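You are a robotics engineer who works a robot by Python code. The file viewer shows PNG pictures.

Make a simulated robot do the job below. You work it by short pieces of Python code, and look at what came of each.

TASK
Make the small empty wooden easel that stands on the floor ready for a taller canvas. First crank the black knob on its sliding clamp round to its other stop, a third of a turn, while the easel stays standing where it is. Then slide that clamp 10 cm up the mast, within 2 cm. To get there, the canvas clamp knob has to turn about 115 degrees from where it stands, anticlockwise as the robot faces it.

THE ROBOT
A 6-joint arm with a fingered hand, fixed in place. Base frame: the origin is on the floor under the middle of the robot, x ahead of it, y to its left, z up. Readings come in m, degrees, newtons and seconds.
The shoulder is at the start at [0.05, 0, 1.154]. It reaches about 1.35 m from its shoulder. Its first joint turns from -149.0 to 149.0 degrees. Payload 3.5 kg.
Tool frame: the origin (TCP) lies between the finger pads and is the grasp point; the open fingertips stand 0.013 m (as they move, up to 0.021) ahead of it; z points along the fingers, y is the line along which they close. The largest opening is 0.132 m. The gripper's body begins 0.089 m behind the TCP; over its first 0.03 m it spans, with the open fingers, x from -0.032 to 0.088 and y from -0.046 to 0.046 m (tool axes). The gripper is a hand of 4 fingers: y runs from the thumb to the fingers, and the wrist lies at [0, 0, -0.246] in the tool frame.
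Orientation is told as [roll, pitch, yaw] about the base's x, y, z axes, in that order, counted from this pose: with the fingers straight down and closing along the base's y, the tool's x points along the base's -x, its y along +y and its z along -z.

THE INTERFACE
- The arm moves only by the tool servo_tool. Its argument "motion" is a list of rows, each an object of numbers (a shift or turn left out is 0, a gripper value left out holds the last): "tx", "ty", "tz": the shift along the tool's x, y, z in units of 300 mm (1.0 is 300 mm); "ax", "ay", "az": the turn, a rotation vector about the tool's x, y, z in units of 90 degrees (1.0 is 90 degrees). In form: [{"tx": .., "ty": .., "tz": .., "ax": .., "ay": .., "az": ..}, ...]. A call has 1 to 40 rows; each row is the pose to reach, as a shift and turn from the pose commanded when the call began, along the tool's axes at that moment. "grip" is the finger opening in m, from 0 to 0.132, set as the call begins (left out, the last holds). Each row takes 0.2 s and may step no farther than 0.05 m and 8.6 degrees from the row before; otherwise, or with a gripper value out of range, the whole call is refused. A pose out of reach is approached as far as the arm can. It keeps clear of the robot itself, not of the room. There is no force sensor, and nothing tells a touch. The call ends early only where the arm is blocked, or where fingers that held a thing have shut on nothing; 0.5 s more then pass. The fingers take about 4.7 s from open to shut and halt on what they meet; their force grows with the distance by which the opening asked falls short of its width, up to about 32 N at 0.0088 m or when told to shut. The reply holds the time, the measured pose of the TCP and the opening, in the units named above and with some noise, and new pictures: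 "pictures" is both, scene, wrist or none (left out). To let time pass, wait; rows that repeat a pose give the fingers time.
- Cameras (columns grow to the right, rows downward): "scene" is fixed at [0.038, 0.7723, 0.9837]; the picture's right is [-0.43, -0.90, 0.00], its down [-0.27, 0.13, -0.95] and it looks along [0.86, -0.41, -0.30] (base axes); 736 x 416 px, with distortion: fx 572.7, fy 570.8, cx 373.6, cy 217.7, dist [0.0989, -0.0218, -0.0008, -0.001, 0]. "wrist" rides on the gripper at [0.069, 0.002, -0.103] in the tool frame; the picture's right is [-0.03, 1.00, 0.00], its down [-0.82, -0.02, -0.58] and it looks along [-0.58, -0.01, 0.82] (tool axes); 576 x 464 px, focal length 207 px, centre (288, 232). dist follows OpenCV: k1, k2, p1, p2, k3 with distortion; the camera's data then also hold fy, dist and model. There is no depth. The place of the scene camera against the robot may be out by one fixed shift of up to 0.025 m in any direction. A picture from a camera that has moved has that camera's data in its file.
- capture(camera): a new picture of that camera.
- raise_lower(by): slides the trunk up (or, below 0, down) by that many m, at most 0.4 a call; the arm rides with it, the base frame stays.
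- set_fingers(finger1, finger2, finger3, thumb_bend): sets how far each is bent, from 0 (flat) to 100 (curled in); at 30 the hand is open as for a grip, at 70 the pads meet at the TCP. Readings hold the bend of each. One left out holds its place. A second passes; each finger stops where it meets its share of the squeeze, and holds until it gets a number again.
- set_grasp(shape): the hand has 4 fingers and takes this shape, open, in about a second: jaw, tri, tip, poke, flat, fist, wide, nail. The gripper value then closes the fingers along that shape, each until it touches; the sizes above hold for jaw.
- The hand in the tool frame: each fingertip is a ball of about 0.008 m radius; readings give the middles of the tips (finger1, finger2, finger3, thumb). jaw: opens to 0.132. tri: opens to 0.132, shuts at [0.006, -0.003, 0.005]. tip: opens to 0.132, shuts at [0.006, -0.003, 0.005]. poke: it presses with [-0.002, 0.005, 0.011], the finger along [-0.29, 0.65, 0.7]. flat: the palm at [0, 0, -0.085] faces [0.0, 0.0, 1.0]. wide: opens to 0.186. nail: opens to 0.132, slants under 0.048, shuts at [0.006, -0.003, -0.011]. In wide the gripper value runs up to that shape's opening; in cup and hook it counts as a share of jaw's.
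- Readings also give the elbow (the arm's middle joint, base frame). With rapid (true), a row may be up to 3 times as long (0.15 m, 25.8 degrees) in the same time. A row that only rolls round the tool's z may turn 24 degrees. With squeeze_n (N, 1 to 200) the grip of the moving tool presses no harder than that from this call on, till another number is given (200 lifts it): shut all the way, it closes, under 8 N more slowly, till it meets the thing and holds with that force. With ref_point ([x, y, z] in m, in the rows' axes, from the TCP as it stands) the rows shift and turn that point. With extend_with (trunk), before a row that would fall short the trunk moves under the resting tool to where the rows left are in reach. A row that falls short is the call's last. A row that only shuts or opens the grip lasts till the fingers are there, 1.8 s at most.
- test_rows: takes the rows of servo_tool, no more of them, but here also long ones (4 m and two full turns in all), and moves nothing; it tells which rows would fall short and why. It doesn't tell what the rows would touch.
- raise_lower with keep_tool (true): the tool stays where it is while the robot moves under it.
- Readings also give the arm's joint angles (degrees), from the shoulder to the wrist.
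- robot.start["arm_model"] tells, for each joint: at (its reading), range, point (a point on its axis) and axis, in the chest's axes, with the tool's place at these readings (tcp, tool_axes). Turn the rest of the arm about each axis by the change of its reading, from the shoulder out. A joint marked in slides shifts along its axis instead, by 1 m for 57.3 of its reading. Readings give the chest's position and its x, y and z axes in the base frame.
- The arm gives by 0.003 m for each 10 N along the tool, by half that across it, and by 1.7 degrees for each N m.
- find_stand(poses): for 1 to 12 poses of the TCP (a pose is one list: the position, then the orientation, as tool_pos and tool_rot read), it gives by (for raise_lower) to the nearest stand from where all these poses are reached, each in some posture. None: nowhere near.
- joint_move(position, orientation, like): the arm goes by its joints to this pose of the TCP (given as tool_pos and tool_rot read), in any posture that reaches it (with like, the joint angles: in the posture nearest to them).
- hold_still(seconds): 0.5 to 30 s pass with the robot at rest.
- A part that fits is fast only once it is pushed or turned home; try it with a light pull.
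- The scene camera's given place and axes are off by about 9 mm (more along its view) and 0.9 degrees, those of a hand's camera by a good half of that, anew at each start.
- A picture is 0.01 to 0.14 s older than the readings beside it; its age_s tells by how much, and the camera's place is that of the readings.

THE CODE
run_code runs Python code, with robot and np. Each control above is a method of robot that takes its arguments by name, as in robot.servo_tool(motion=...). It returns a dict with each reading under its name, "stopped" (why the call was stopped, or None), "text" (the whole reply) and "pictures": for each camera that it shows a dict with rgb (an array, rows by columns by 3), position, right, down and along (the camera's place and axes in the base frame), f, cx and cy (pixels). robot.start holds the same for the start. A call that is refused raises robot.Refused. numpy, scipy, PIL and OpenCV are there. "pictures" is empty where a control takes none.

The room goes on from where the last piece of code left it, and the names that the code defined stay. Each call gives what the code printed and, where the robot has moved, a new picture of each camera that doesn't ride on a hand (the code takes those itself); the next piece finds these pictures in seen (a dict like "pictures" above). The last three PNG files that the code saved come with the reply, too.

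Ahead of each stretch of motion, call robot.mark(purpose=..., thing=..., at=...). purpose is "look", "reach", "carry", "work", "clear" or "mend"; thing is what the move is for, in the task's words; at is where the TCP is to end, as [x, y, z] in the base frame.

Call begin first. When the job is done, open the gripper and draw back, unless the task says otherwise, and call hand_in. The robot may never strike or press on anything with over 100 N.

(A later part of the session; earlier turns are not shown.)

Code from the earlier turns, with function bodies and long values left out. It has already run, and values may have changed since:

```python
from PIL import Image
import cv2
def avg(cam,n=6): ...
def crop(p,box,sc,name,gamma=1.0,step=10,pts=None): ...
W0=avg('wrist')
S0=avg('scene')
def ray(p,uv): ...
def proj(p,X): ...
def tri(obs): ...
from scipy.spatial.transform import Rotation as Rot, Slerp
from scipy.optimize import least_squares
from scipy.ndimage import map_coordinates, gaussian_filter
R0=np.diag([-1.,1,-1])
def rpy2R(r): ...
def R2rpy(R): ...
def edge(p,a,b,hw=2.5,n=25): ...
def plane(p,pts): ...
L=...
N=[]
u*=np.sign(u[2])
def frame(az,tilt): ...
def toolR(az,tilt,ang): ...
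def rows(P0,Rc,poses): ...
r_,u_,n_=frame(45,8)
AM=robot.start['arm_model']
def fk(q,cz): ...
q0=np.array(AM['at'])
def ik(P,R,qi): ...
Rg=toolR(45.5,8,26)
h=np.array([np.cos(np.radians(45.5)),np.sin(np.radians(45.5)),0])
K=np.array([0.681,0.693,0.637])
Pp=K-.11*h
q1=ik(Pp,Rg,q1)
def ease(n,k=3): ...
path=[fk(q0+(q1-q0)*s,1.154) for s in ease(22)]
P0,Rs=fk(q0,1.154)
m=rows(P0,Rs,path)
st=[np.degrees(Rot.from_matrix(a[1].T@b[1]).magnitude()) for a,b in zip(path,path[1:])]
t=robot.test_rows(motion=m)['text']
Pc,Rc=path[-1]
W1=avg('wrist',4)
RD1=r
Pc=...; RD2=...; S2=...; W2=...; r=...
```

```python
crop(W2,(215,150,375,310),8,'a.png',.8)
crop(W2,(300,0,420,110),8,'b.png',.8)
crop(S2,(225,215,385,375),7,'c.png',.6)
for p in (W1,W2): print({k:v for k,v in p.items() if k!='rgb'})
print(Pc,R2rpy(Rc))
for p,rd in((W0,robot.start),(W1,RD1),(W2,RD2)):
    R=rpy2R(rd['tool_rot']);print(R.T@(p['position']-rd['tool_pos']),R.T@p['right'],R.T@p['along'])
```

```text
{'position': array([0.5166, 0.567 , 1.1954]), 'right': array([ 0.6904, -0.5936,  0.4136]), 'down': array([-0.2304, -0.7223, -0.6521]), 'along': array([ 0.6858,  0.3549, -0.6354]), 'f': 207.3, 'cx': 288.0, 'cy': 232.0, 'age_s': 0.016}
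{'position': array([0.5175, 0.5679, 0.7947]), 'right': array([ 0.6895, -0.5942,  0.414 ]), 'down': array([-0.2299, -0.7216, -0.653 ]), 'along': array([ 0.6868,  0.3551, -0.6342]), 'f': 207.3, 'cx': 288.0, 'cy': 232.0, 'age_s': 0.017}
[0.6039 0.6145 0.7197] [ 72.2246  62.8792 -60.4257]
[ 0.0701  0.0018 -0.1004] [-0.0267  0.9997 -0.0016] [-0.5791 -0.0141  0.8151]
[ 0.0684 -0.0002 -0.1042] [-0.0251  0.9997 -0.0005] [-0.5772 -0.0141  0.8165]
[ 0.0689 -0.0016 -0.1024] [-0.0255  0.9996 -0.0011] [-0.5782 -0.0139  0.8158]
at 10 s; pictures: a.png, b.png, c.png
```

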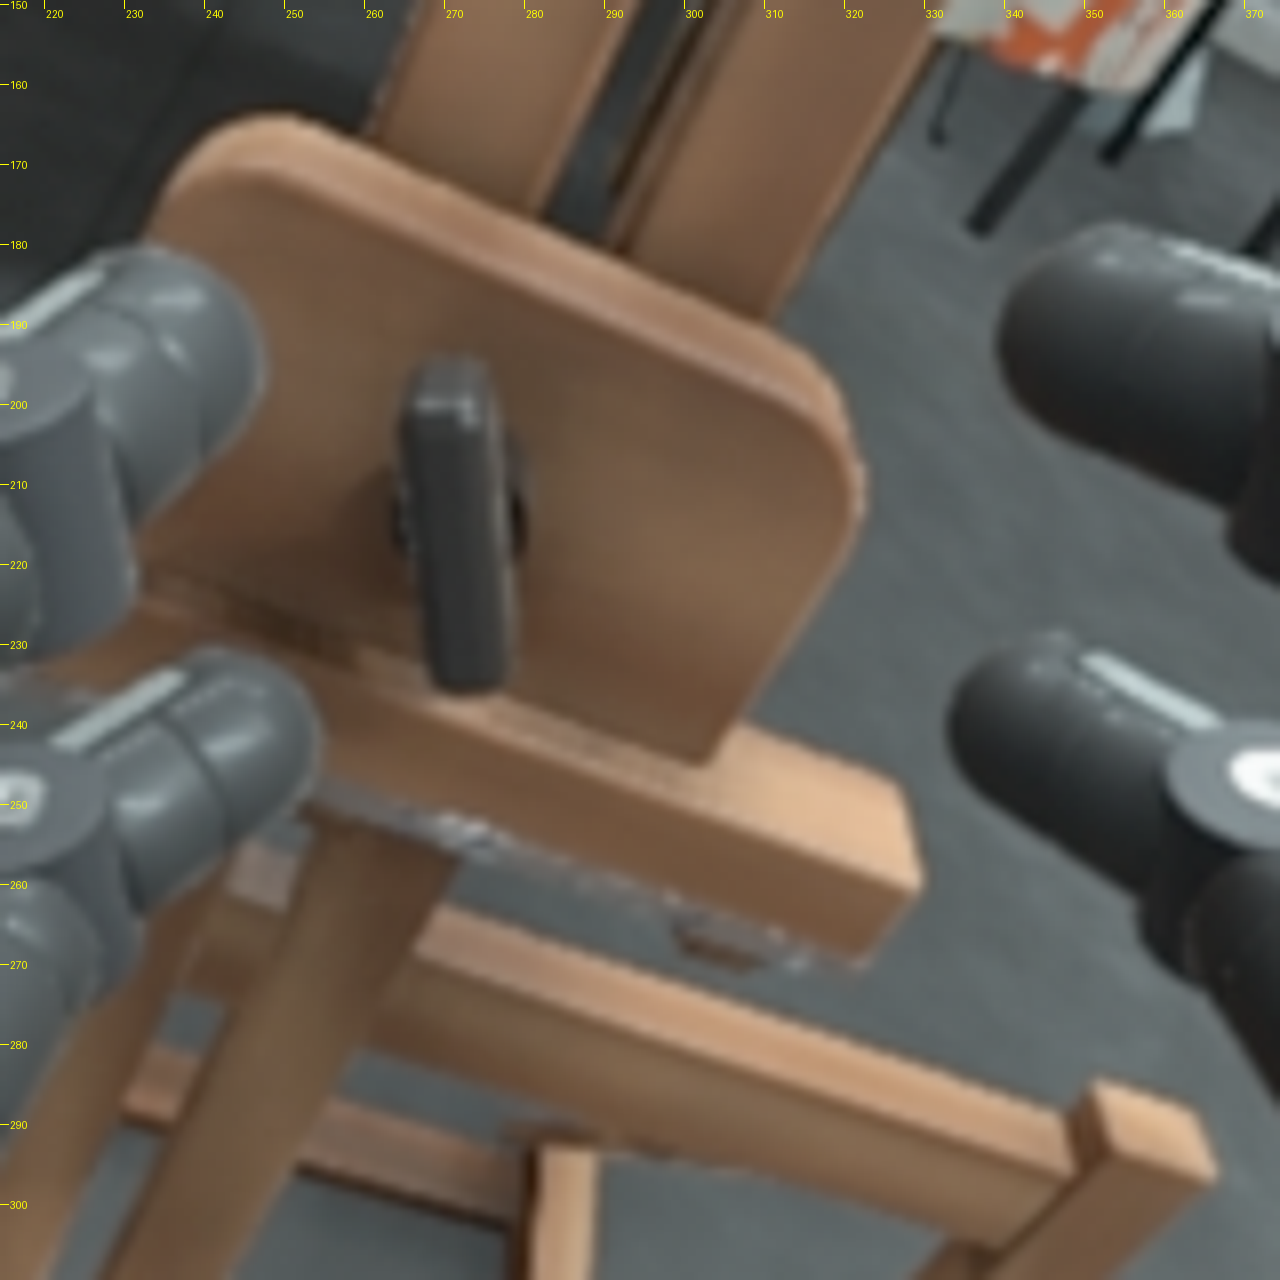

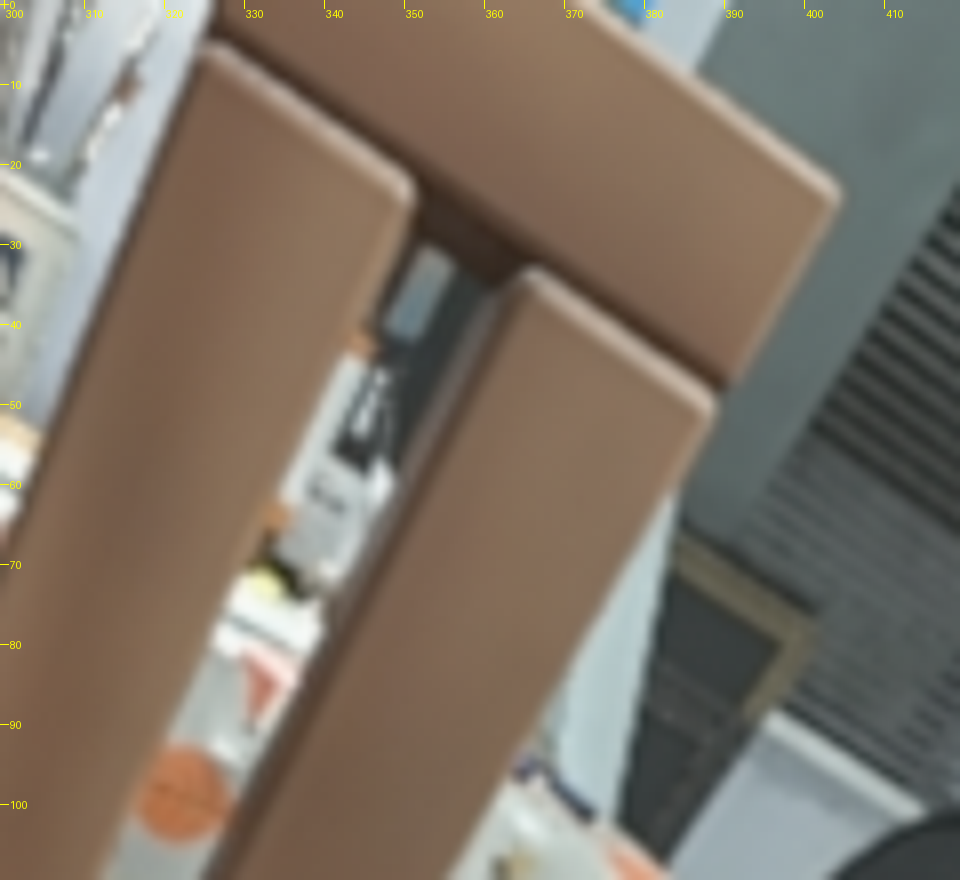

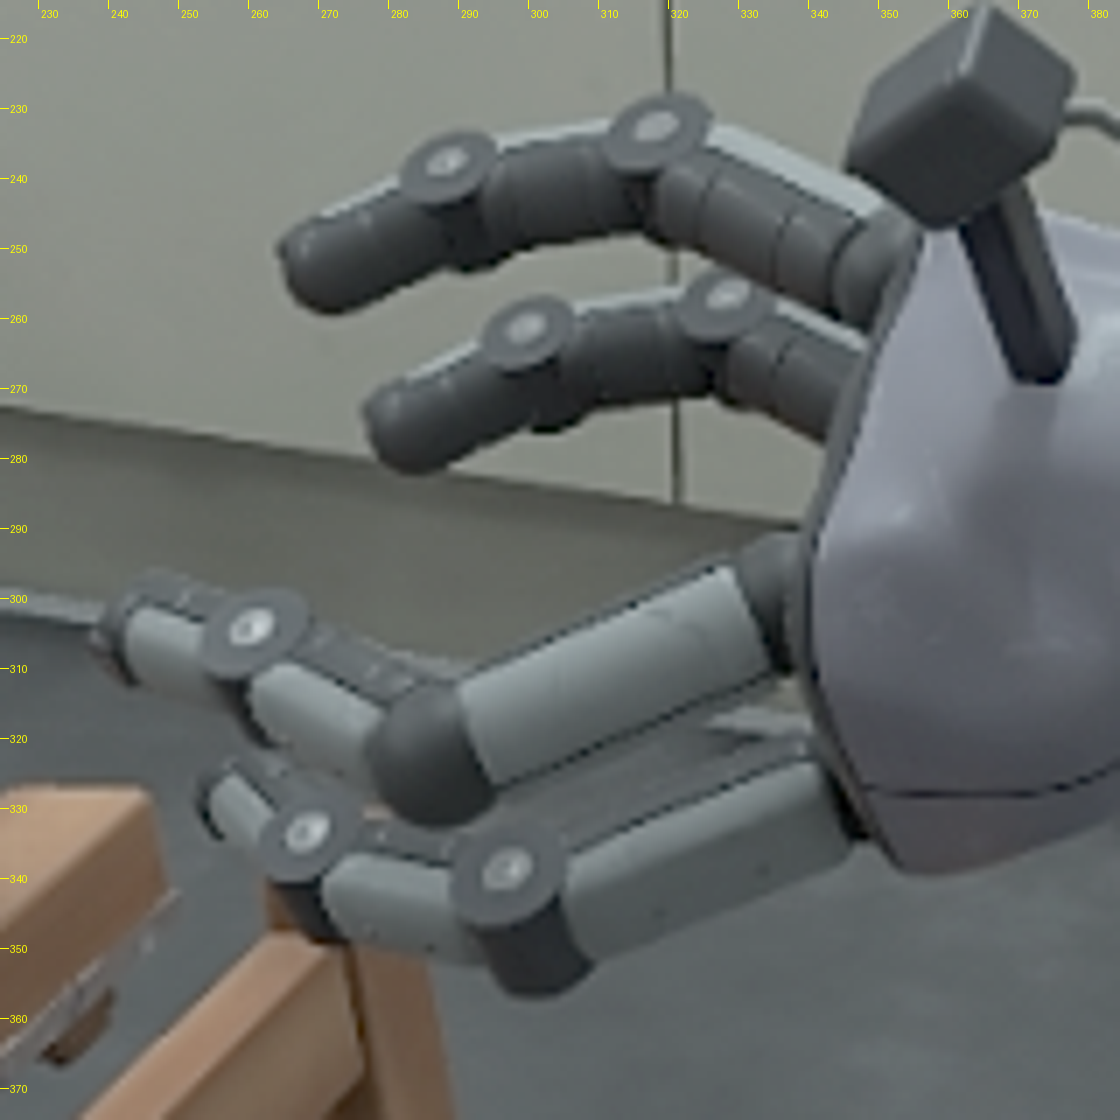

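```python
def outline(p,c,angs,rmax=30,mode='chroma'):
    im=p['rgb'].astype(float);g=im[...,0]*.6+im[...,1]*.4;out=[]
    for a in np.radians(angs):
        s=np.arange(2,rmax,.1);P=np.array(c)+s[:,None]*[np.cos(a),np.sin(a)]
        v=map_coordinates(g,[P[:,1],P[:,0]],order=1);out.append(P[np.argmax(np.gradient(v))])
    return np.array(out)
def px(box,sc,pts): return [((x/sc)-.5+box[0],(y/sc)-.5+box[1]) for x,y in pts]
TP={'W0':(P0,Rs),'W1':(Pc+[0,0,.4],Rc),'W2':(Pc.copy(),Rc.copy())}
Mr=np.array([-0.0258,0.9997,-0.001]);Ma=np.array([-0.5782,-0.014,0.8158]);Ma/=np.linalg.norm(Ma);Mr-=Ma*(Mr@Ma);Mr/=np.linalg.norm(Mr)
MR=np.stack([Mr,np.cross(Ma,Mr),Ma],1);MP=np.array([.069,.002,-.103])
par=dict(ox=.70,oy=.71,oz=.63,az=45.5,tilt=8,pw=.06,pb=-.042,pt=.042,md=.022,bw=.1,bf=.01,bb=-.02,mw=.033,sw=.007,cb=.2,ct=.22,r0=.22,r1=.25,pu=-.12,n0=-.02,n1=-.04,kl=.026,kt=.006,k0=.015,k1=.031,ka=26,kr=.003,fr=.008)
for k in 'wx wy wz wa wb wc sx sy sz sa sb sc'.split(): par[k]=0.
def cams(v):
    out={}
    for k,(P,R) in TP.items():
        A=R@MR@Rot.from_rotvec([v['wa'],v['wb'],v['wc']]).as_matrix()
        out[k]=dict(position=P+R@(MP+[v['wx'],v['wy'],v['wz']]),right=A[:,0],down=A[:,1],along=A[:,2],f=207.3,cx=287.5,cy=231.5)
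    A=np.stack([S0['right'],S0['down'],S0['along']],1)@Rot.from_rotvec([v['sa'],v['sb'],v['sc']]).as_matrix()
    out['S']=dict(S0,position=S0['position']+[v['sx'],v['sy'],v['sz']],right=A[:,0],down=A[:,1],along=A[:,2])
    return out
PT=[('bw,pb,bf',{'S':(246,327.5),'W0':(383.5,165.5),'W2':(330,260.7)}),
('bw,pb,bb',{'S':(226,326.7),'W0':(391.5,175.5),'W2':(327,247.5)}),
('-bw,pb,bf',{'W0':(504,68.5)}),('-bw,pb,bb',{'W0':(507.5,85)}),
('pw,pb,0',{'S':(220.7,343),'W0':(408.5,152),'W2':(303,245.7)}),
('-pw,pb,0',{'S':(156,398),'W0':(475,98.3)}),
('r1,pu,n0',{'S':(281.5,330.3),'W0':(331,199.5),'W2':(366.7,296.5)}),
('r1,pu,n1',{'S':(270.5,329.8),'W0':(336,204),'W2':(363.5,288.3)}),
('r0,pu,n0',{'S':(273.5,339.7),'W0':(340,191),'W2':(353,292.3)}),
('r0,pu,n1',{'S':(261.3,339),'W0':(345,196),'W2':(351,284.2)}),
('-r1,pu,n0',{'W0':(500,57.7)}),
('mw,cb,-md',{'S':(148,167.3),'W0':(551.5,227.5),'W2':(390.3,48.5)}),
('mw,ct,-md',{'S':(144,149.8),'W2':(405.3,23)}),
('-mw,cb,-md',{'S':(99.3,181.5),'W2':(325.5,3)}),
('sw,cb,-md',{'W2':(365,31.5)}),('-sw,cb,-md',{'W2':(352.5,21.7)})]
KS={'S':px((110,280),7,[(520,303),(560,303),(598,304),(630,340),(680,402),(725,457),(739,487),(722,522),(690,531),(640,529),(600,497),(487,352),(500,322)]),
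'W0':px((370,45),6,[(391,468),(408,445),(450,434),(520,423),(590,412),(612,425),(621,460),(612,490),(580,501),(440,513),(408,513)]),
'W2':px((215,150),8,[(450,355),(420,362),(482,363),(400,410),(497,410),(412,580),(421,660),(518,580),(516,660),(440,693),(470,696),(498,690)])}
ft=lambda y:np.array([[.018,y,.005],[-.018,y,.005],[-.018,-y,.005],[.018,-y,.005]])
FS=[('W2','W2',.035,0,px((215,150),8,[(997,345),(1008,295),(1012,392),(1045,428),(1040,260)])),
('W2','W2',.035,1,px((215,150),8,[(948,720),(960,675),(962,770),(990,800),(990,648)])),
('W2','W2',.035,2,px((215,150),8,[(321,740),(305,690),(265,657),(220,648),(308,790)])),
('W2','W2',.035,3,px((215,150),8,[(265,365),(248,303),(200,260),(150,247),(250,420)])),
('S','W2',.035,0,px((225,215),7,[(335,315),(300,303),(283,275),(362,307)])),
('S','W2',.035,1,px((225,215),7,[(415,475),(383,462),(367,433),(443,467)])),
('S','W0',.074,0,px((320,0),7,[(225,757),(258,745),(271,715)])),
('S','W0',.074,1,px((320,0),7,[(135,734),(160,726)])),
('S','W0',.074,2,px((320,0),7,[(858,699),(830,687),(819,660)])),
('S','W0',.074,3,px((320,0),7,[(972,717),(943,704),(931,675)]))]
LN=[('W0',edge(W0,(452,171),(548,232)),'mw,0,n1','u'),('W0',edge(W0,(504,135),(573,157.5)),'-mw,0,-md','u'),
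('S',edge(S0,(149,173),(177.5,293)),'mw,0,-md','u'),('S',edge(S0,(86.5,188),(126,330)),'-mw,0,n1','u'),
('W2',edge(W2,(311.5,187),(329,157),n=8),'mw,0,-md','u'),('W2',edge(W2,(262,163),(271,140),n=8),'-mw,0,-md','u')]
def boxdist(o,d,hs):
    t=-(o@d)+np.linspace(-.04,.04,801);X=np.abs(o+t[:,None]*d)-hs
    return (np.linalg.norm(np.maximum(X,0),axis=1)+np.minimum(X.max(1),0)).min()
def res(x,det=False):
    v=dict(zip(par,x));c=cams(v);E=np.stack(frame(v['az'],v['tilt']),1);O=np.array([v['ox'],v['oy'],v['oz']]);G={'pt':[],'k':[],'f':[],'l':[],'pr':[]}
    for e,ob in PT:
        X=O+E@np.array(eval(e,{},v))
        for k,uv in ob.items(): G['pt']+=list((proj(c[k],X)[0]-uv)/.7)
    a=np.radians(v['ka']);B=E@np.array([[-np.sin(a),np.cos(a),0],[np.cos(a),np.sin(a),0],[0,0,1]]).T;Kc=O+E[:,2]*(v['k0']+v['k1'])/2
    hs=np.array([v['kl'],v['kt'],(v['k1']-v['k0'])/2])-v['kr']
    for k,pts in KS.items():
        for uv in pts:
            o,d=ray(c[k],uv);G['k'].append((boxdist(B.T@(o-Kc),B.T@d,hs)-v['kr'])/.0007)
    for k,pose,y,i,pts in FS:
        X=TP[pose][0]+TP[pose][1]@ft(y)[i]
        for uv in pts:
            o,d=ray(c[k],uv);G['f'].append((np.linalg.norm(np.cross(X-o,d))-v['fr'])/(.001 if k=='S' else .0005))
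    for k,pts,e,ax in LN:
        X=O+E@np.array(eval(e,{},v));nn=np.cross(X-c[k]['position'],E[:,'run'.index(ax)]);nn/=np.linalg.norm(nn)
        for uv in pts[::4]: G['l'].append(ray(c[k],uv)[1]@nn*c[k]['f']/1.2)
    G['pr']=[v[k]/.004 for k in('wx','wy','wz')]+[v[k]/.007 for k in('wa','wb','wc')]+[v[k]/.015 for k in('sx','sy','sz')]+[v[k]/.012 for k in('sa','sb','sc')]+[(v['kr']-.003)/.001,(v['fr']-.008)/.0005]
    return G if det else np.concatenate([np.array(g) for g in G.values()])
def solve():
    global V
    x0=np.array(list(par.values()),float)+1
    s=least_squares(lambda x:res(x-1),x0,loss='soft_l1',x_scale='jac',diff_step=1e-5,max_nfev=25)
    V=dict(zip(par,s.x-1));sd=np.sqrt(np.diag(np.linalg.pinv(s.jac.T@s.jac)))
    print(', '.join(f'{k}={V[k]:.4f}±{e:.4f}' for k,e in zip(par,sd)))
    print({k:(round(float(np.sqrt(np.mean(np.square(g)))),2),round(float(np.abs(g).max()),2)) for k,g in res(s.x-1,True).items()})
    r_,u_,n_=frame(V['az'],V['tilt']);Kc=np.array([V['ox'],V['oy'],V['oz']])+n_*(V['k0']+V['k1'])/2;print('knob',Kc);par.update(V);return Kc
K=solve()
```

```text
ox=0.6969±0.0012, oy=0.6968±0.0008, oz=0.6344±0.0010, az=43.2536±0.3587, tilt=7.1266±0.4062, pw=0.0615±0.0008, pb=-0.0399±0.0009, pt=0.0420±0.0000, md=0.0283±0.0017, bw=0.1080±0.0007, bf=0.0098±0.0014, bb=-0.0224±0.0015, mw=0.0367±0.0004, sw=0.0073±0.0005, cb=0.1968±0.0009, ct=0.2167±0.0011, r0=0.2135±0.0016, r1=0.2422±0.0019, pu=-0.1167±0.0018, n0=-0.0256±0.0016, n1=-0.0454±0.0015, kl=0.0259±0.0004, kt=0.0060±0.0003, k0=0.0134±0.0012, k1=0.0294±0.0011, ka=29.0184±0.6890, kr=-0.0012±0.0049, fr=0.0080±0.0002, wx=0.0004±0.0006, wy=-0.0053±0.0003, wz=-0.0040±0.0009, wa=0.0014±0.0020, wb=0.0076±0.0017, wc=0.0045±0.0024, sx=0.0201±0.0018, sy=-0.0080±0.0017, sz=-0.0064±0.0025, sa=-0.0055±0.0034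, sb=0.0126±0.0027, sc=-0.0010±0.0018
{'pt': (11.98, 80.36), 'k': (1.34, 3.08), 'f': (0.39, 1.32), 'l': (0.59, 1.68), 'pr': (1.36, 4.23)}
knob [0.6815 0.6823 0.6371]
at 10 s; pictures: none, as the robot has not moved
```

```python
def show():
    c=cams(V);E=np.stack(frame(V['az'],V['tilt']),1);O=np.array([V['ox'],V['oy'],V['oz']])
    for e,ob in PT:
        print(e,{k:np.round(proj(c[k],O+E@np.array(eval(e,{},V)))[0]-uv,1).tolist() for k,uv in ob.items()})
show()
def kbox():
    E=np.stack(frame(V['az'],V['tilt']),1);O=np.array([V['ox'],V['oy'],V['oz']]);a=np.radians(V['ka']);B=E@np.array([[-np.sin(a),np.cos(a),0],[np.cos(a),np.sin(a),0],[0,0,1]]).T
    return np.array([O+B@[i*V['kl'],j*V['kt'],V[k]] for i in np.linspace(-1,1,9) for j in(-1,1) for k in('k0','k1')])
c=cams(V)
crop(W2,(245,185,300,245),14,'a.png',.7,pts=proj(c['W2'],kbox()))
crop(W0,(425,100,485,145),14,'b.png',.7,pts=proj(c['W0'],kbox()))
crop(S0,(165,310,230,365),14,'c.png',.6,pts=proj(c['S'],kbox()))
```

```text
bw,pb,bf {'S': [0.7, -0.6], 'W0': [0.5, -0.7], 'W2': [-0.2, 0.1]}
bw,pb,bb {'S': [0.6, -1.1], 'W0': [-0.5, -0.5], 'W2': [0.1, -0.3]}
-bw,pb,bf {'W0': [0.6, 1.3]}
-bw,pb,bb {'W0': [0.1, 2.0]}
pw,pb,0 {'S': [-0.7, 0.1], 'W0': [-0.9, -0.6], 'W2': [-1.0, 0.3]}
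-pw,pb,0 {'S': [-4.5, 0.7], 'W0': [-0.0, 0.7]}
r1,pu,n0 {'S': [0.2, 0.5], 'W0': [0.7, -1.6], 'W2': [-1.4, -0.1]}
r1,pu,n1 {'S': [0.6, 0.2], 'W0': [-0.0, -1.8], 'W2': [-0.9, 0.1]}
r0,pu,n0 {'S': [-0.8, -0.5], 'W0': [0.5, -0.2], 'W2': [0.2, -0.2]}
r0,pu,n1 {'S': [0.5, -0.6], 'W0': [-0.3, -0.7], 'W2': [-0.1, -0.1]}
-r1,pu,n0 {'W0': [56.3, -41.3]}
mw,cb,-md {'S': [1.1, 0.3], 'W0': [1.1, -0.2], 'W2': [-0.1, -0.1]}
mw,ct,-md {'S': [1.1, 0.6], 'W2': [-0.3, -0.8]}
-mw,cb,-md {'S': [-1.0, 0.4], 'W2': [-1.1, -0.2]}
sw,cb,-md {'W2': [0.1, -0.5]}
-sw,cb,-md {'W2': [-0.4, 0.3]}
at 10 s; pictures: a.png, b.png, c.png
```

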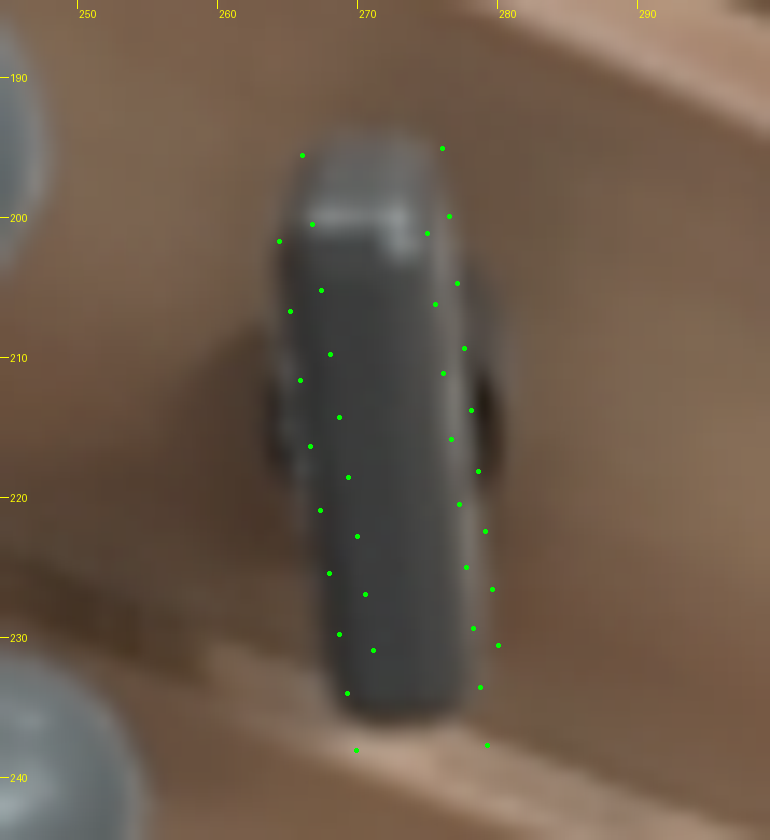

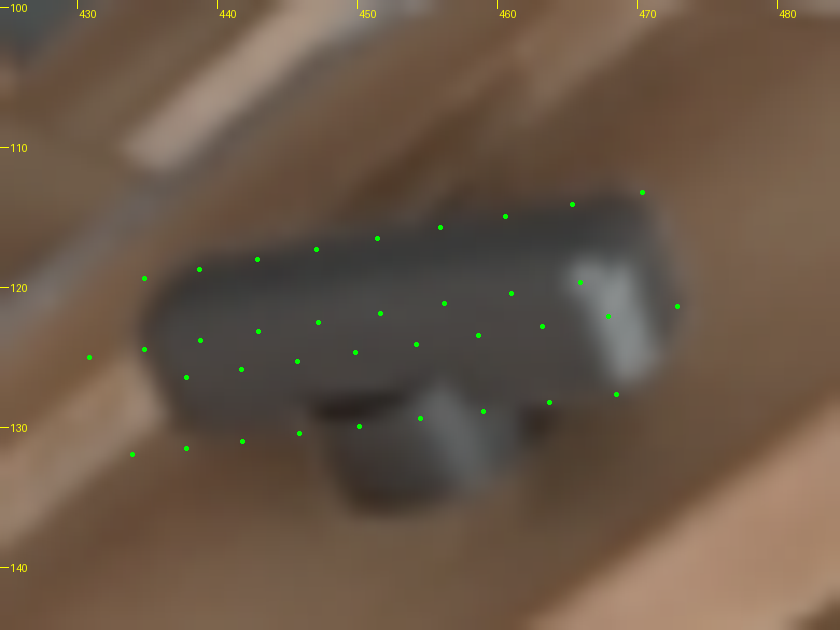

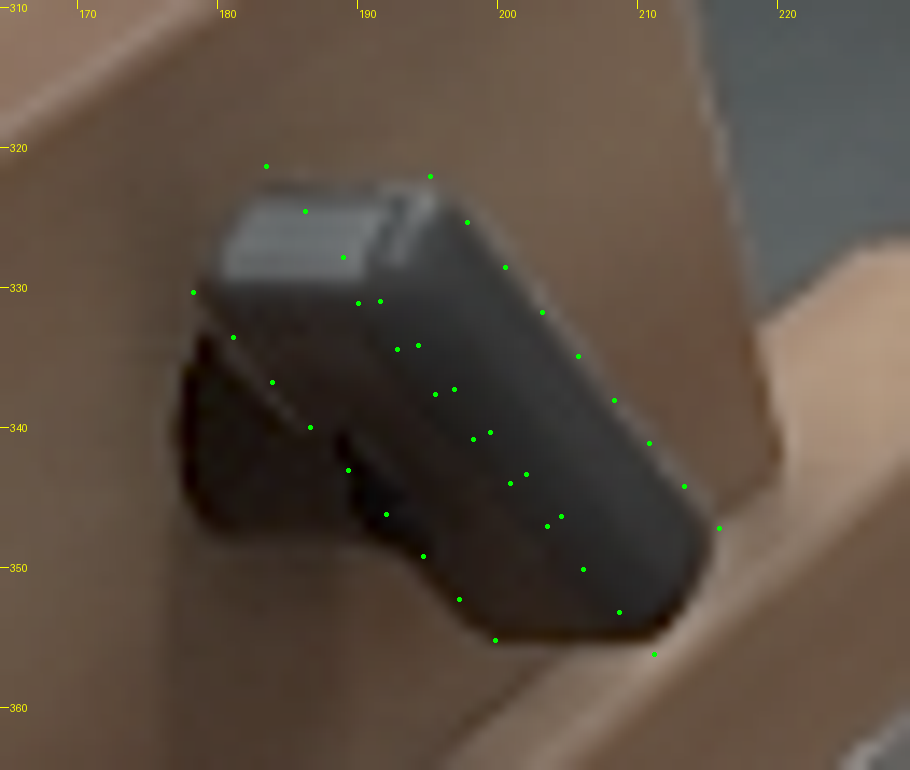

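```python
PT=[(e,o) for e,o in PT if e!='-r1,pu,n0']
PT=[(e.replace('-bw','-bw2').replace('-pw','-pw2').replace('-mw','-mw2').replace('-sw','-sw2'),o) for e,o in PT]
LN=[(k,p,e.replace('-mw','-mw2'),a) for k,p,e,a in LN]
par.update(bw2=.108,pw2=.06,mw2=.036,sw2=.007,kr=.003,kl=.027,kt=.007)
K=solve();K=solve();show()
```

```text
ox=0.6917±0.0011, oy=0.6962±0.0008, oz=0.6377±0.0010, az=45.0642±0.2727, tilt=8.2862±0.3374, pw=0.0645±0.0009, pb=-0.0399±0.0008, pt=-20.9772±0.0000, md=0.0259±0.0015, bw=0.1102±0.0009, bf=0.0099±0.0011, bb=-0.0215±0.0011, mw=0.0401±0.0006, sw=0.0102±0.0009, cb=0.1946±0.0008, ct=0.2147±0.0009, r0=0.2170±0.0016, r1=0.2478±0.0018, pu=-0.1158±0.0019, n0=-0.0228±0.0014, n1=-0.0435±0.0012, kl=0.0255±0.0007, kt=0.0066±0.0004, k0=0.0103±0.0011, k1=0.0311±0.0010, ka=27.6105±0.7240, kr=0.0045±0.0013, fr=0.0078±0.0002, wx=0.0013±0.0005, wy=-0.0053±0.0003, wz=-0.0053±0.0008, wa=0.0009±0.0022, wb=0.0082±0.0019, wc=-0.0038±0.0024, sx=0.0232±0.0018, sy=-0.0057±0.0022, sz=-0.0132±0.0029, sa=0.0038±0.0040, sb=0.0172±0.0034, sc=-0.0005±0.0019, bw2=0.1037±0.0009, pw2=0.0571±0.0008, mw2=0.0328±0.0006, sw2=0.0043±0.0008
{'pt': (0.51, 1.55), 'k': (0.66, 2.02), 'f': (0.28, 0.63), 'l': (0.3, 1.08), 'pr': (0.97, 1.55)}
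knob [0.6772 0.6817 0.6407]
ox=0.6917±0.0011, oy=0.6962±0.0008, oz=0.6377±0.0010, az=45.0642±0.2727, tilt=8.2862±0.3374, pw=0.0645±0.0009, pb=-0.0399±0.0008, pt=-20.9772±0.0000, md=0.0259±0.0015, bw=0.1102±0.0009, bf=0.0099±0.0011, bb=-0.0215±0.0011, mw=0.0401±0.0006, sw=0.0102±0.0009, cb=0.1946±0.0008, ct=0.2147±0.0009, r0=0.2170±0.0016, r1=0.2478±0.0018, pu=-0.1158±0.0019, n0=-0.0228±0.0014, n1=-0.0435±0.0012, kl=0.0255±0.0007, kt=0.0066±0.0004, k0=0.0103±0.0011, k1=0.0311±0.0010, ka=27.6103±0.7240, kr=0.0045±0.0013, fr=0.0078±0.0002, wx=0.0013±0.0005, wy=-0.0053±0.0003, wz=-0.0053±0.0008, wa=0.0009±0.0022, wb=0.0082±0.0019, wc=-0.0038±0.0024, sx=0.0232±0.0018, sy=-0.0057±0.0022, sz=-0.0132±0.0029, sa=0.0038±0.0040, sb=0.0172±0.0034, sc=-0.0005±0.0019, bw2=0.1037±0.0009, pw2=0.0571±0.0008, mw2=0.0328±0.0006, sw2=0.0043±0.0008
{'pt': (0.51, 1.55), 'k': (0.66, 2.02), 'f': (0.28, 0.63), 'l': (0.3, 1.08), 'pr': (0.97, 1.55)}
knob [0.6772 0.6817 0.6407]
bw,pb,bf {'S': [0.4, -0.7], 'W0': [1.1, 0.1], 'W2': [0.2, -0.4]}
bw,pb,bb {'S': [0.1, -0.4], 'W0': [0.1, -0.3], 'W2': [-0.1, -0.6]}
-bw2,pb,bf {'W0': [0.1, -0.2]}
-bw2,pb,bb {'W0': [-0.2, -0.0]}
pw,pb,0 {'S': [-0.0, 0.1], 'W0': [-0.7, -0.1], 'W2': [-0.4, 0.3]}
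-pw2,pb,0 {'S': [-0.3, 0.5], 'W0': [-0.7, 0.2]}
r1,pu,n0 {'S': [0.5, 0.1], 'W0': [0.0, -0.4], 'W2': [0.1, 0.1]}
r1,pu,n1 {'S': [0.1, 0.3], 'W0': [-0.3, -0.6], 'W2': [0.1, -0.1]}
r0,pu,n0 {'S': [-0.7, -0.2], 'W0': [0.3, 0.3], 'W2': [0.8, 0.0]}
r0,pu,n1 {'S': [-0.2, 0.2], 'W0': [-0.1, -0.2], 'W2': [0.1, -0.2]}
mw,cb,-md {'S': [0.2, 0.3], 'W0': [0.7, 0.4], 'W2': [0.1, 0.7]}
mw,ct,-md {'S': [-0.1, 0.4], 'W2': [0.1, -0.2]}
-mw2,cb,-md {'S': [-0.2, 0.2], 'W2': [-0.1, -0.2]}
sw,cb,-md {'W2': [0.2, -0.3]}
-sw2,cb,-md {'W2': [-0.2, 0.3]}
at 10 s; pictures: none, as the robot has not moved
```

```python
par.pop('pt',None)
def rect(p,cam,n,name,ext=.08,sc=6000,gamma=.6,du=0):
    E=np.stack(frame(V['az'],V['tilt']),1);O=np.array([V['ox'],V['oy'],V['oz']]);N=int(2*ext*sc)
    g=np.linspace(-ext,ext,N);a,b=np.meshgrid(g,-g+du)
    X=O+a.reshape(-1,1)*E[:,0]+b.reshape(-1,1)*E[:,1]+n*E[:,2];uv=proj(cam,X).reshape(N,N,2).astype(np.float32)
    im=cv2.remap((255*(p['rgb']/255.)**gamma).astype(np.uint8),uv[...,0],uv[...,1],cv2.INTER_CUBIC)
    for i in range(-12,13):
        for j in range(-12,13): cv2.circle(im,(int(N/2+i*.01*sc),int(N/2+j*.01*sc)),3 if i==j==0 else 1,(0,255,0),-1)
    Image.fromarray(im).save(name)
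c=cams(V)
E=np.stack(frame(V['az'],V['tilt']),1);O=np.array([V['ox'],V['oy'],V['oz']])
hub=np.array([O+E@[.0095*np.cos(a),.0095*np.sin(a),n] for a in np.linspace(0,6.28,30) for n in(0,V['k0'])])
rect(W2,c['W2'],0,'a.png')
crop(W0,(425,100,485,145),14,'b.png',.7,pts=proj(c['W0'],hub))
crop(S0,(165,310,230,365),14,'c.png',.5,pts=proj(c['S'],hub))
```

```text
at 10 s; pictures: a.png, b.png, c.png
```

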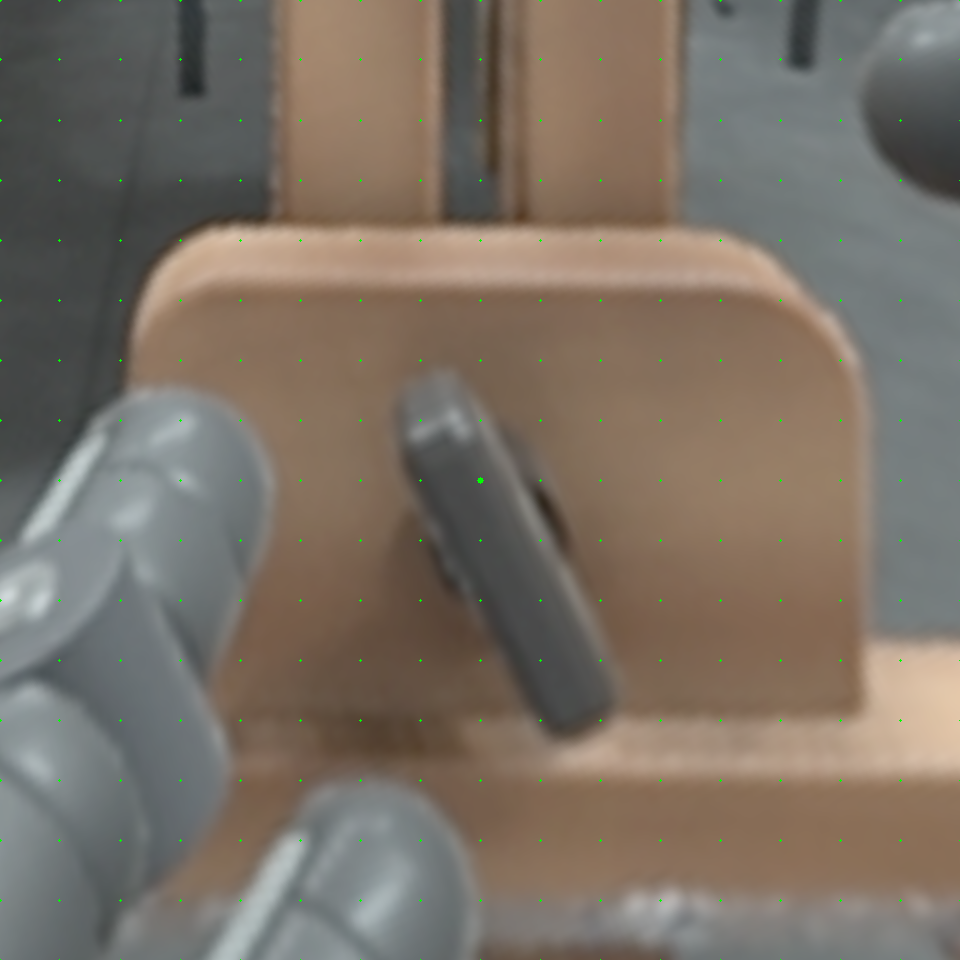

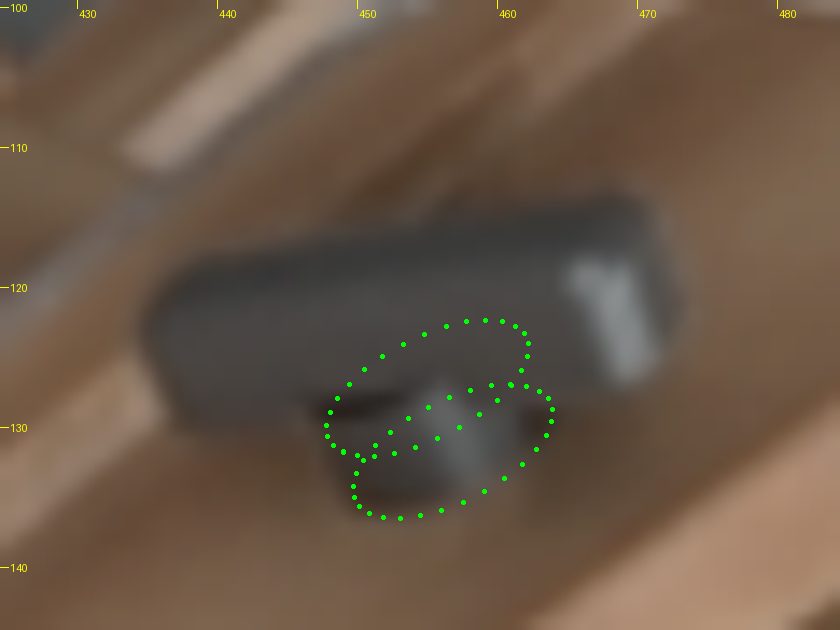

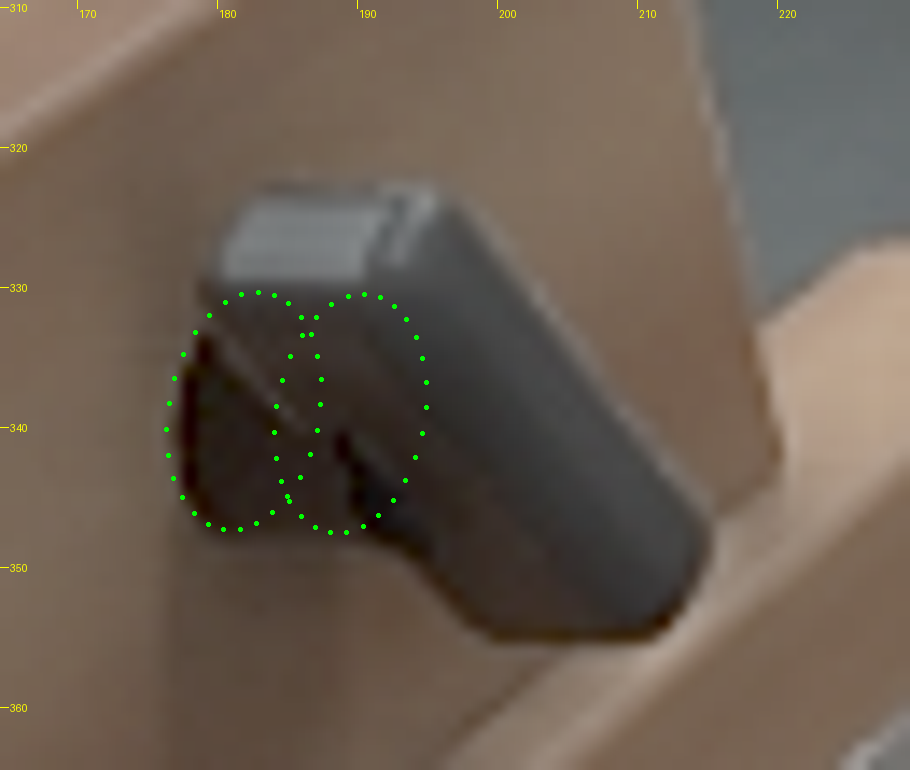

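```python
G=O+E[:,2]*.025
robot.mark(purpose='reach',thing='black knob on the sliding clamp',at=[float(x) for x in G])
dz=-0.0775
r=robot.raise_lower(by=dz);print(r['text'])
Pc=Pc+[0,0,dz]
W3=avg('wrist');S3=avg('scene');TP['W3']=(Pc.copy(),Rc.copy())
c=cams(V)
allp=np.array([O+E@np.array(eval(e,{},V)) for e,o in PT])
crop(W3,(190,70,400,240),6,'a.png',.8,pts=proj(c['W3'],allp))
crop(W3,(270,95,340,175),12,'b.png',.7)
print(proj(c['W3'],kbox())[[0,1,2,3,-4,-3,-2,-1]])
```

```text
t: 11.2
tool_pos: [0.6041, 0.6137, 0.6432]
tool_rot: [72.2, 62.7, -60.4]
gripper_width: 0.0555
shape: jaw
bend: [53.0, 53.0, 53.0, 53.0]
fingertips: [[0.0181, 0.0349, 0.0055], [-0.0179, 0.0352, 0.0048], [-0.0182, -0.0349, 0.0054], [0.0187, -0.0345, 0.005]]
joint angles: [-48.9, 0.0, 2.9, 3.0, -22.5, -8.7, 86.6]
elbow: [0.3688, 0.362, 0.6775]
trunk travel left (down, up): [-0.342, 0.628]
chest position: [0.0008, -0.0002, 0.6772]
chest axes: [[1.0, 0.0, 0.0], [0.0, 1.0, 0.0], [0.0, 0.0, 1.0]]
[[294.6931 182.0798]
 [295.2945 189.7705]
 [306.7093 181.5593]
 [308.2869 189.2197]
 [293.3539 131.0747]
 [293.9259 135.2036]
 [307.1361 130.393 ]
 [309.008  134.4652]]
at 11 s; pictures: scene, a.png, b.png
```

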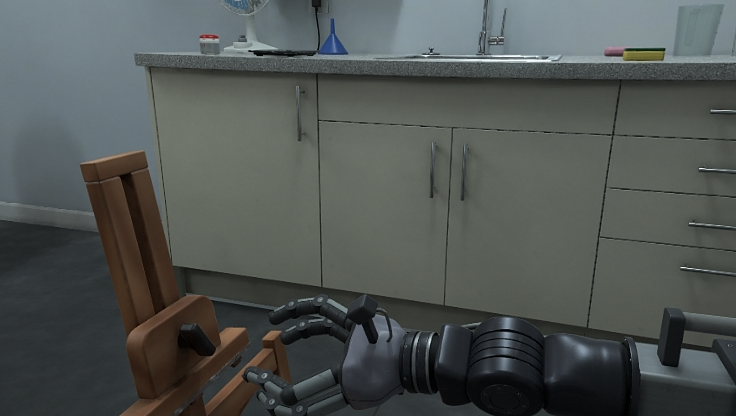

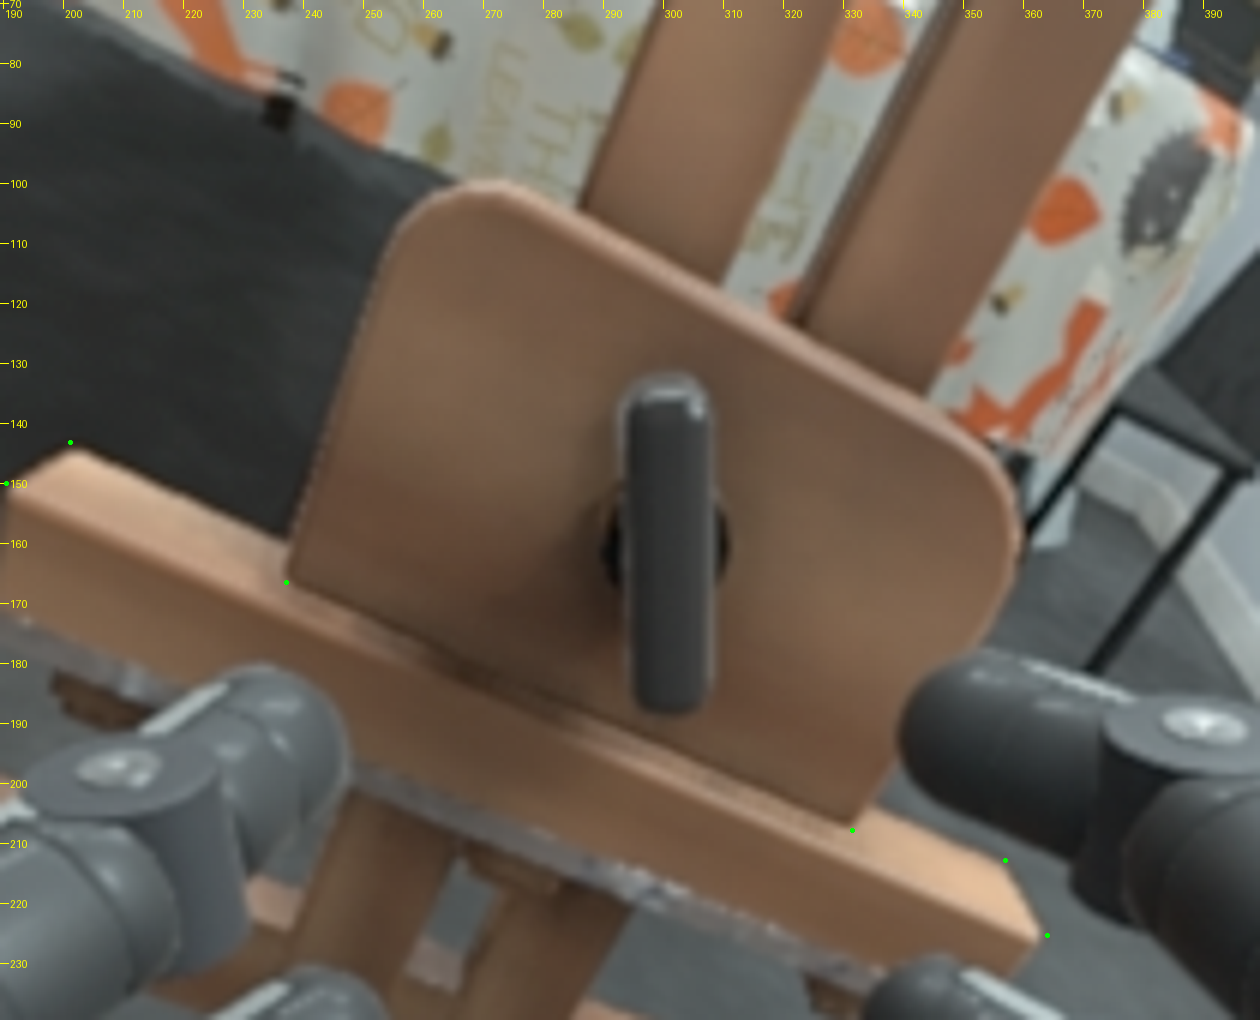

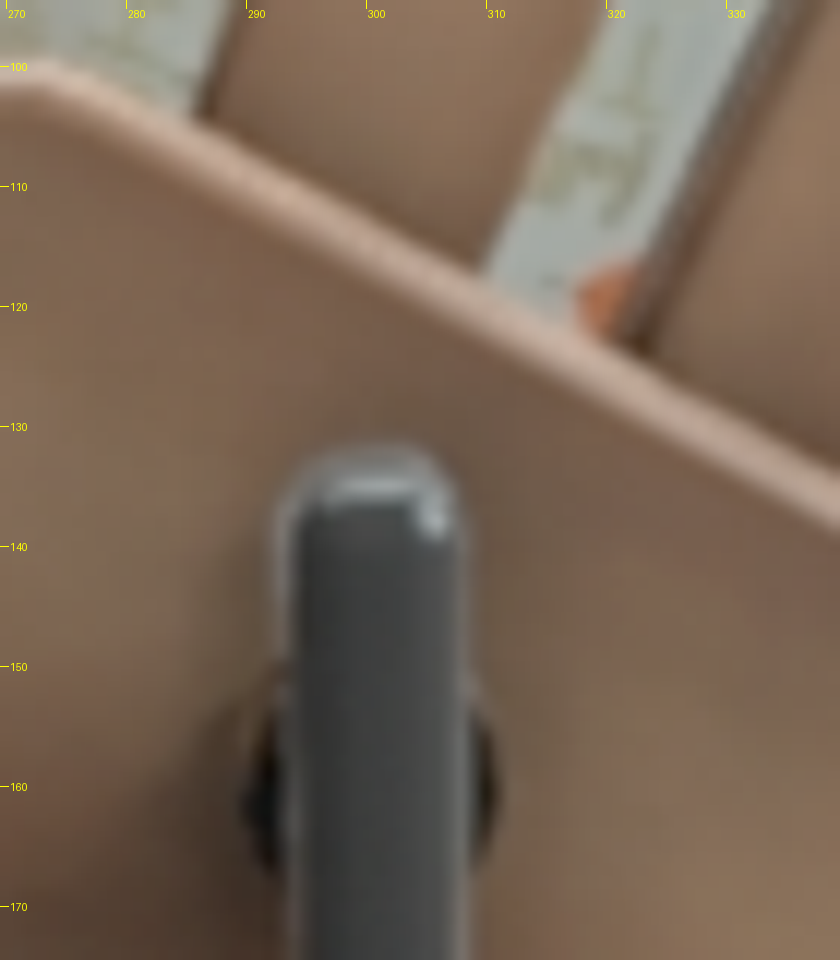

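```python
b=((190,70),6)
add={'bw,pb,bf':(1042,937),'bw,pb,bb':(1003,864),'-bw2,pb,bf':(8,486),'-bw2,pb,bb':(75,446),'pw,pb,0':(852,829),'-pw2,pb,0':(284,581)}
for e,o in PT:
    if e in add: o['W3']=px(*b,[add[e]])[0]
KS['W3']=px(*b,[(668,371),(635,381),(700,381),(620,420),(714,420),(623,480),(714,480),(629,640),(714,640),(631,690),(714,685),(670,718),(643,712),(700,710)])
LN+=[('W3',edge(W3,(287,100),(297,73),n=8),'-mw2,0,-md','u'),('W3',edge(W3,(347,130),(376,79),n=12),'mw,0,-md','u')]
K=solve()
E=np.stack(frame(V['az'],V['tilt']),1);O=np.array([V['ox'],V['oy'],V['oz']])
G=O+E[:,2]*.025
cz=Pc[2]-.2463*Rc[2,2]
tl=np.degrees(np.arcsin((cz-G[2])/.2463));print(G,cz,tl)
assert abs(tl-V['tilt'])<1 and np.linalg.norm(K-[0.6772,0.6817,0.6407])<.004
Rg=toolR(V['az'],tl,V['ka'])
def line(Pa,Ra,Pb,Rb,ss):
    sl=Slerp([0,1],Rot.from_matrix([Ra,Rb]));return [(Pa+(Pb-Pa)*s,sl(min(s,1)).as_matrix()) for s in ss]
m=rows(Pc,Rc,line(Pc,Rc,G,Rg,ease(8,2)))
t=robot.test_rows(motion=m)['text'];print(t);assert t.startswith('every')
robot.mark(purpose='reach',thing='black knob on the sliding clamp',at=[float(x) for x in G])
r=robot.servo_tool(motion=m,grip=0.034);print(r['text'])
Pc,Rc=G.copy(),Rg.copy()
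W4=avg('wrist');S4=avg('scene');TP['W4']=(Pc.copy(),Rc.copy());c=cams(V)
tips=Pc+np.array(r['fingertips'])@Rc.T
crop(W4,(190,120,400,310),6,'a.png',.7,pts=np.r_[proj(c['W4'],kbox()),proj(c['W4'],tips)])
crop(S4,(110,280,310,416),6,'b.png',.55,pts=proj(c['S'],tips))
```

```text
ox=0.6921±0.0009, oy=0.6964±0.0007, oz=0.6370±0.0006, az=45.0423±0.2537, tilt=8.1988±0.3134, pw=0.0645±0.0007, pb=-0.0400±0.0005, md=0.0260±0.0014, bw=0.1100±0.0007, bf=0.0102±0.0009, bb=-0.0212±0.0010, mw=0.0399±0.0005, sw=0.0100±0.0008, cb=0.1951±0.0005, ct=0.2152±0.0007, r0=0.2174±0.0013, r1=0.2484±0.0015, pu=-0.1164±0.0015, n0=-0.0229±0.0014, n1=-0.0436±0.0012, kl=0.0261±0.0005, kt=0.0069±0.0002, k0=0.0103±0.0010, k1=0.0313±0.0010, ka=27.9002±0.5401, kr=0.0053±0.0010, fr=0.0078±0.0002, wx=0.0015±0.0005, wy=-0.0052±0.0003, wz=-0.0054±0.0008, wa=-0.0001±0.0018, wb=0.0075±0.0012, wc=-0.0041±0.0022, sx=0.0224±0.0015, sy=-0.0059±0.0022, sz=-0.0121±0.0023, sa=0.0025±0.0032, sb=0.0165±0.0032, sc=-0.0010±0.0017, bw2=0.1037±0.0007, pw2=0.0576±0.0006, mw2=0.0332±0.0005, sw2=0.0045±0.0008
{'pt': (0.51, 1.66), 'k': (0.58, 1.52), 'f': (0.28, 0.7), 'l': (0.3, 1.02), 'pr': (1.05, 2.28)}
knob [0.6776 0.6818 0.64  ]
[0.6746 0.6789 0.6406] 0.6764881826060466 8.37918350949405
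every row is in reach
fingertips at the last pose, as now bent (base frame): [[0.698, 0.669, 0.672], [0.706, 0.654, 0.64], [0.659, 0.694, 0.608], [0.65, 0.709, 0.639]]
t: 13.2
tool_pos: [0.6747, 0.6785, 0.6407]
tool_rot: [72.5, 60.9, -60.1]
gripper_width: 0.0336
shape: jaw
bend: [60.0, 60.0, 60.0, 60.0]
fingertips: [[0.0179, 0.0254, 0.0052], [-0.0179, 0.025, 0.0044], [-0.0183, -0.0249, 0.0048], [0.018, -0.0248, 0.0056]]
joint angles: [-48.1, 0.0, 5.6, 5.8, -18.4, -8.9, 80.5]
elbow: [0.4357, 0.4298, 0.6747]
joints allow a turn about the tool's z of: [90.0, -260.0]
trunk travel left (down, up): [-0.342, 0.628]
chest position: [0.0008, -0.0002, 0.6772]
chest axes: [[1.0, 0.0, 0.0], [0.0, 1.0, 0.0], [0.0, 0.0, 1.0]]
at 13 s; pictures: scene, a.png, b.png
```

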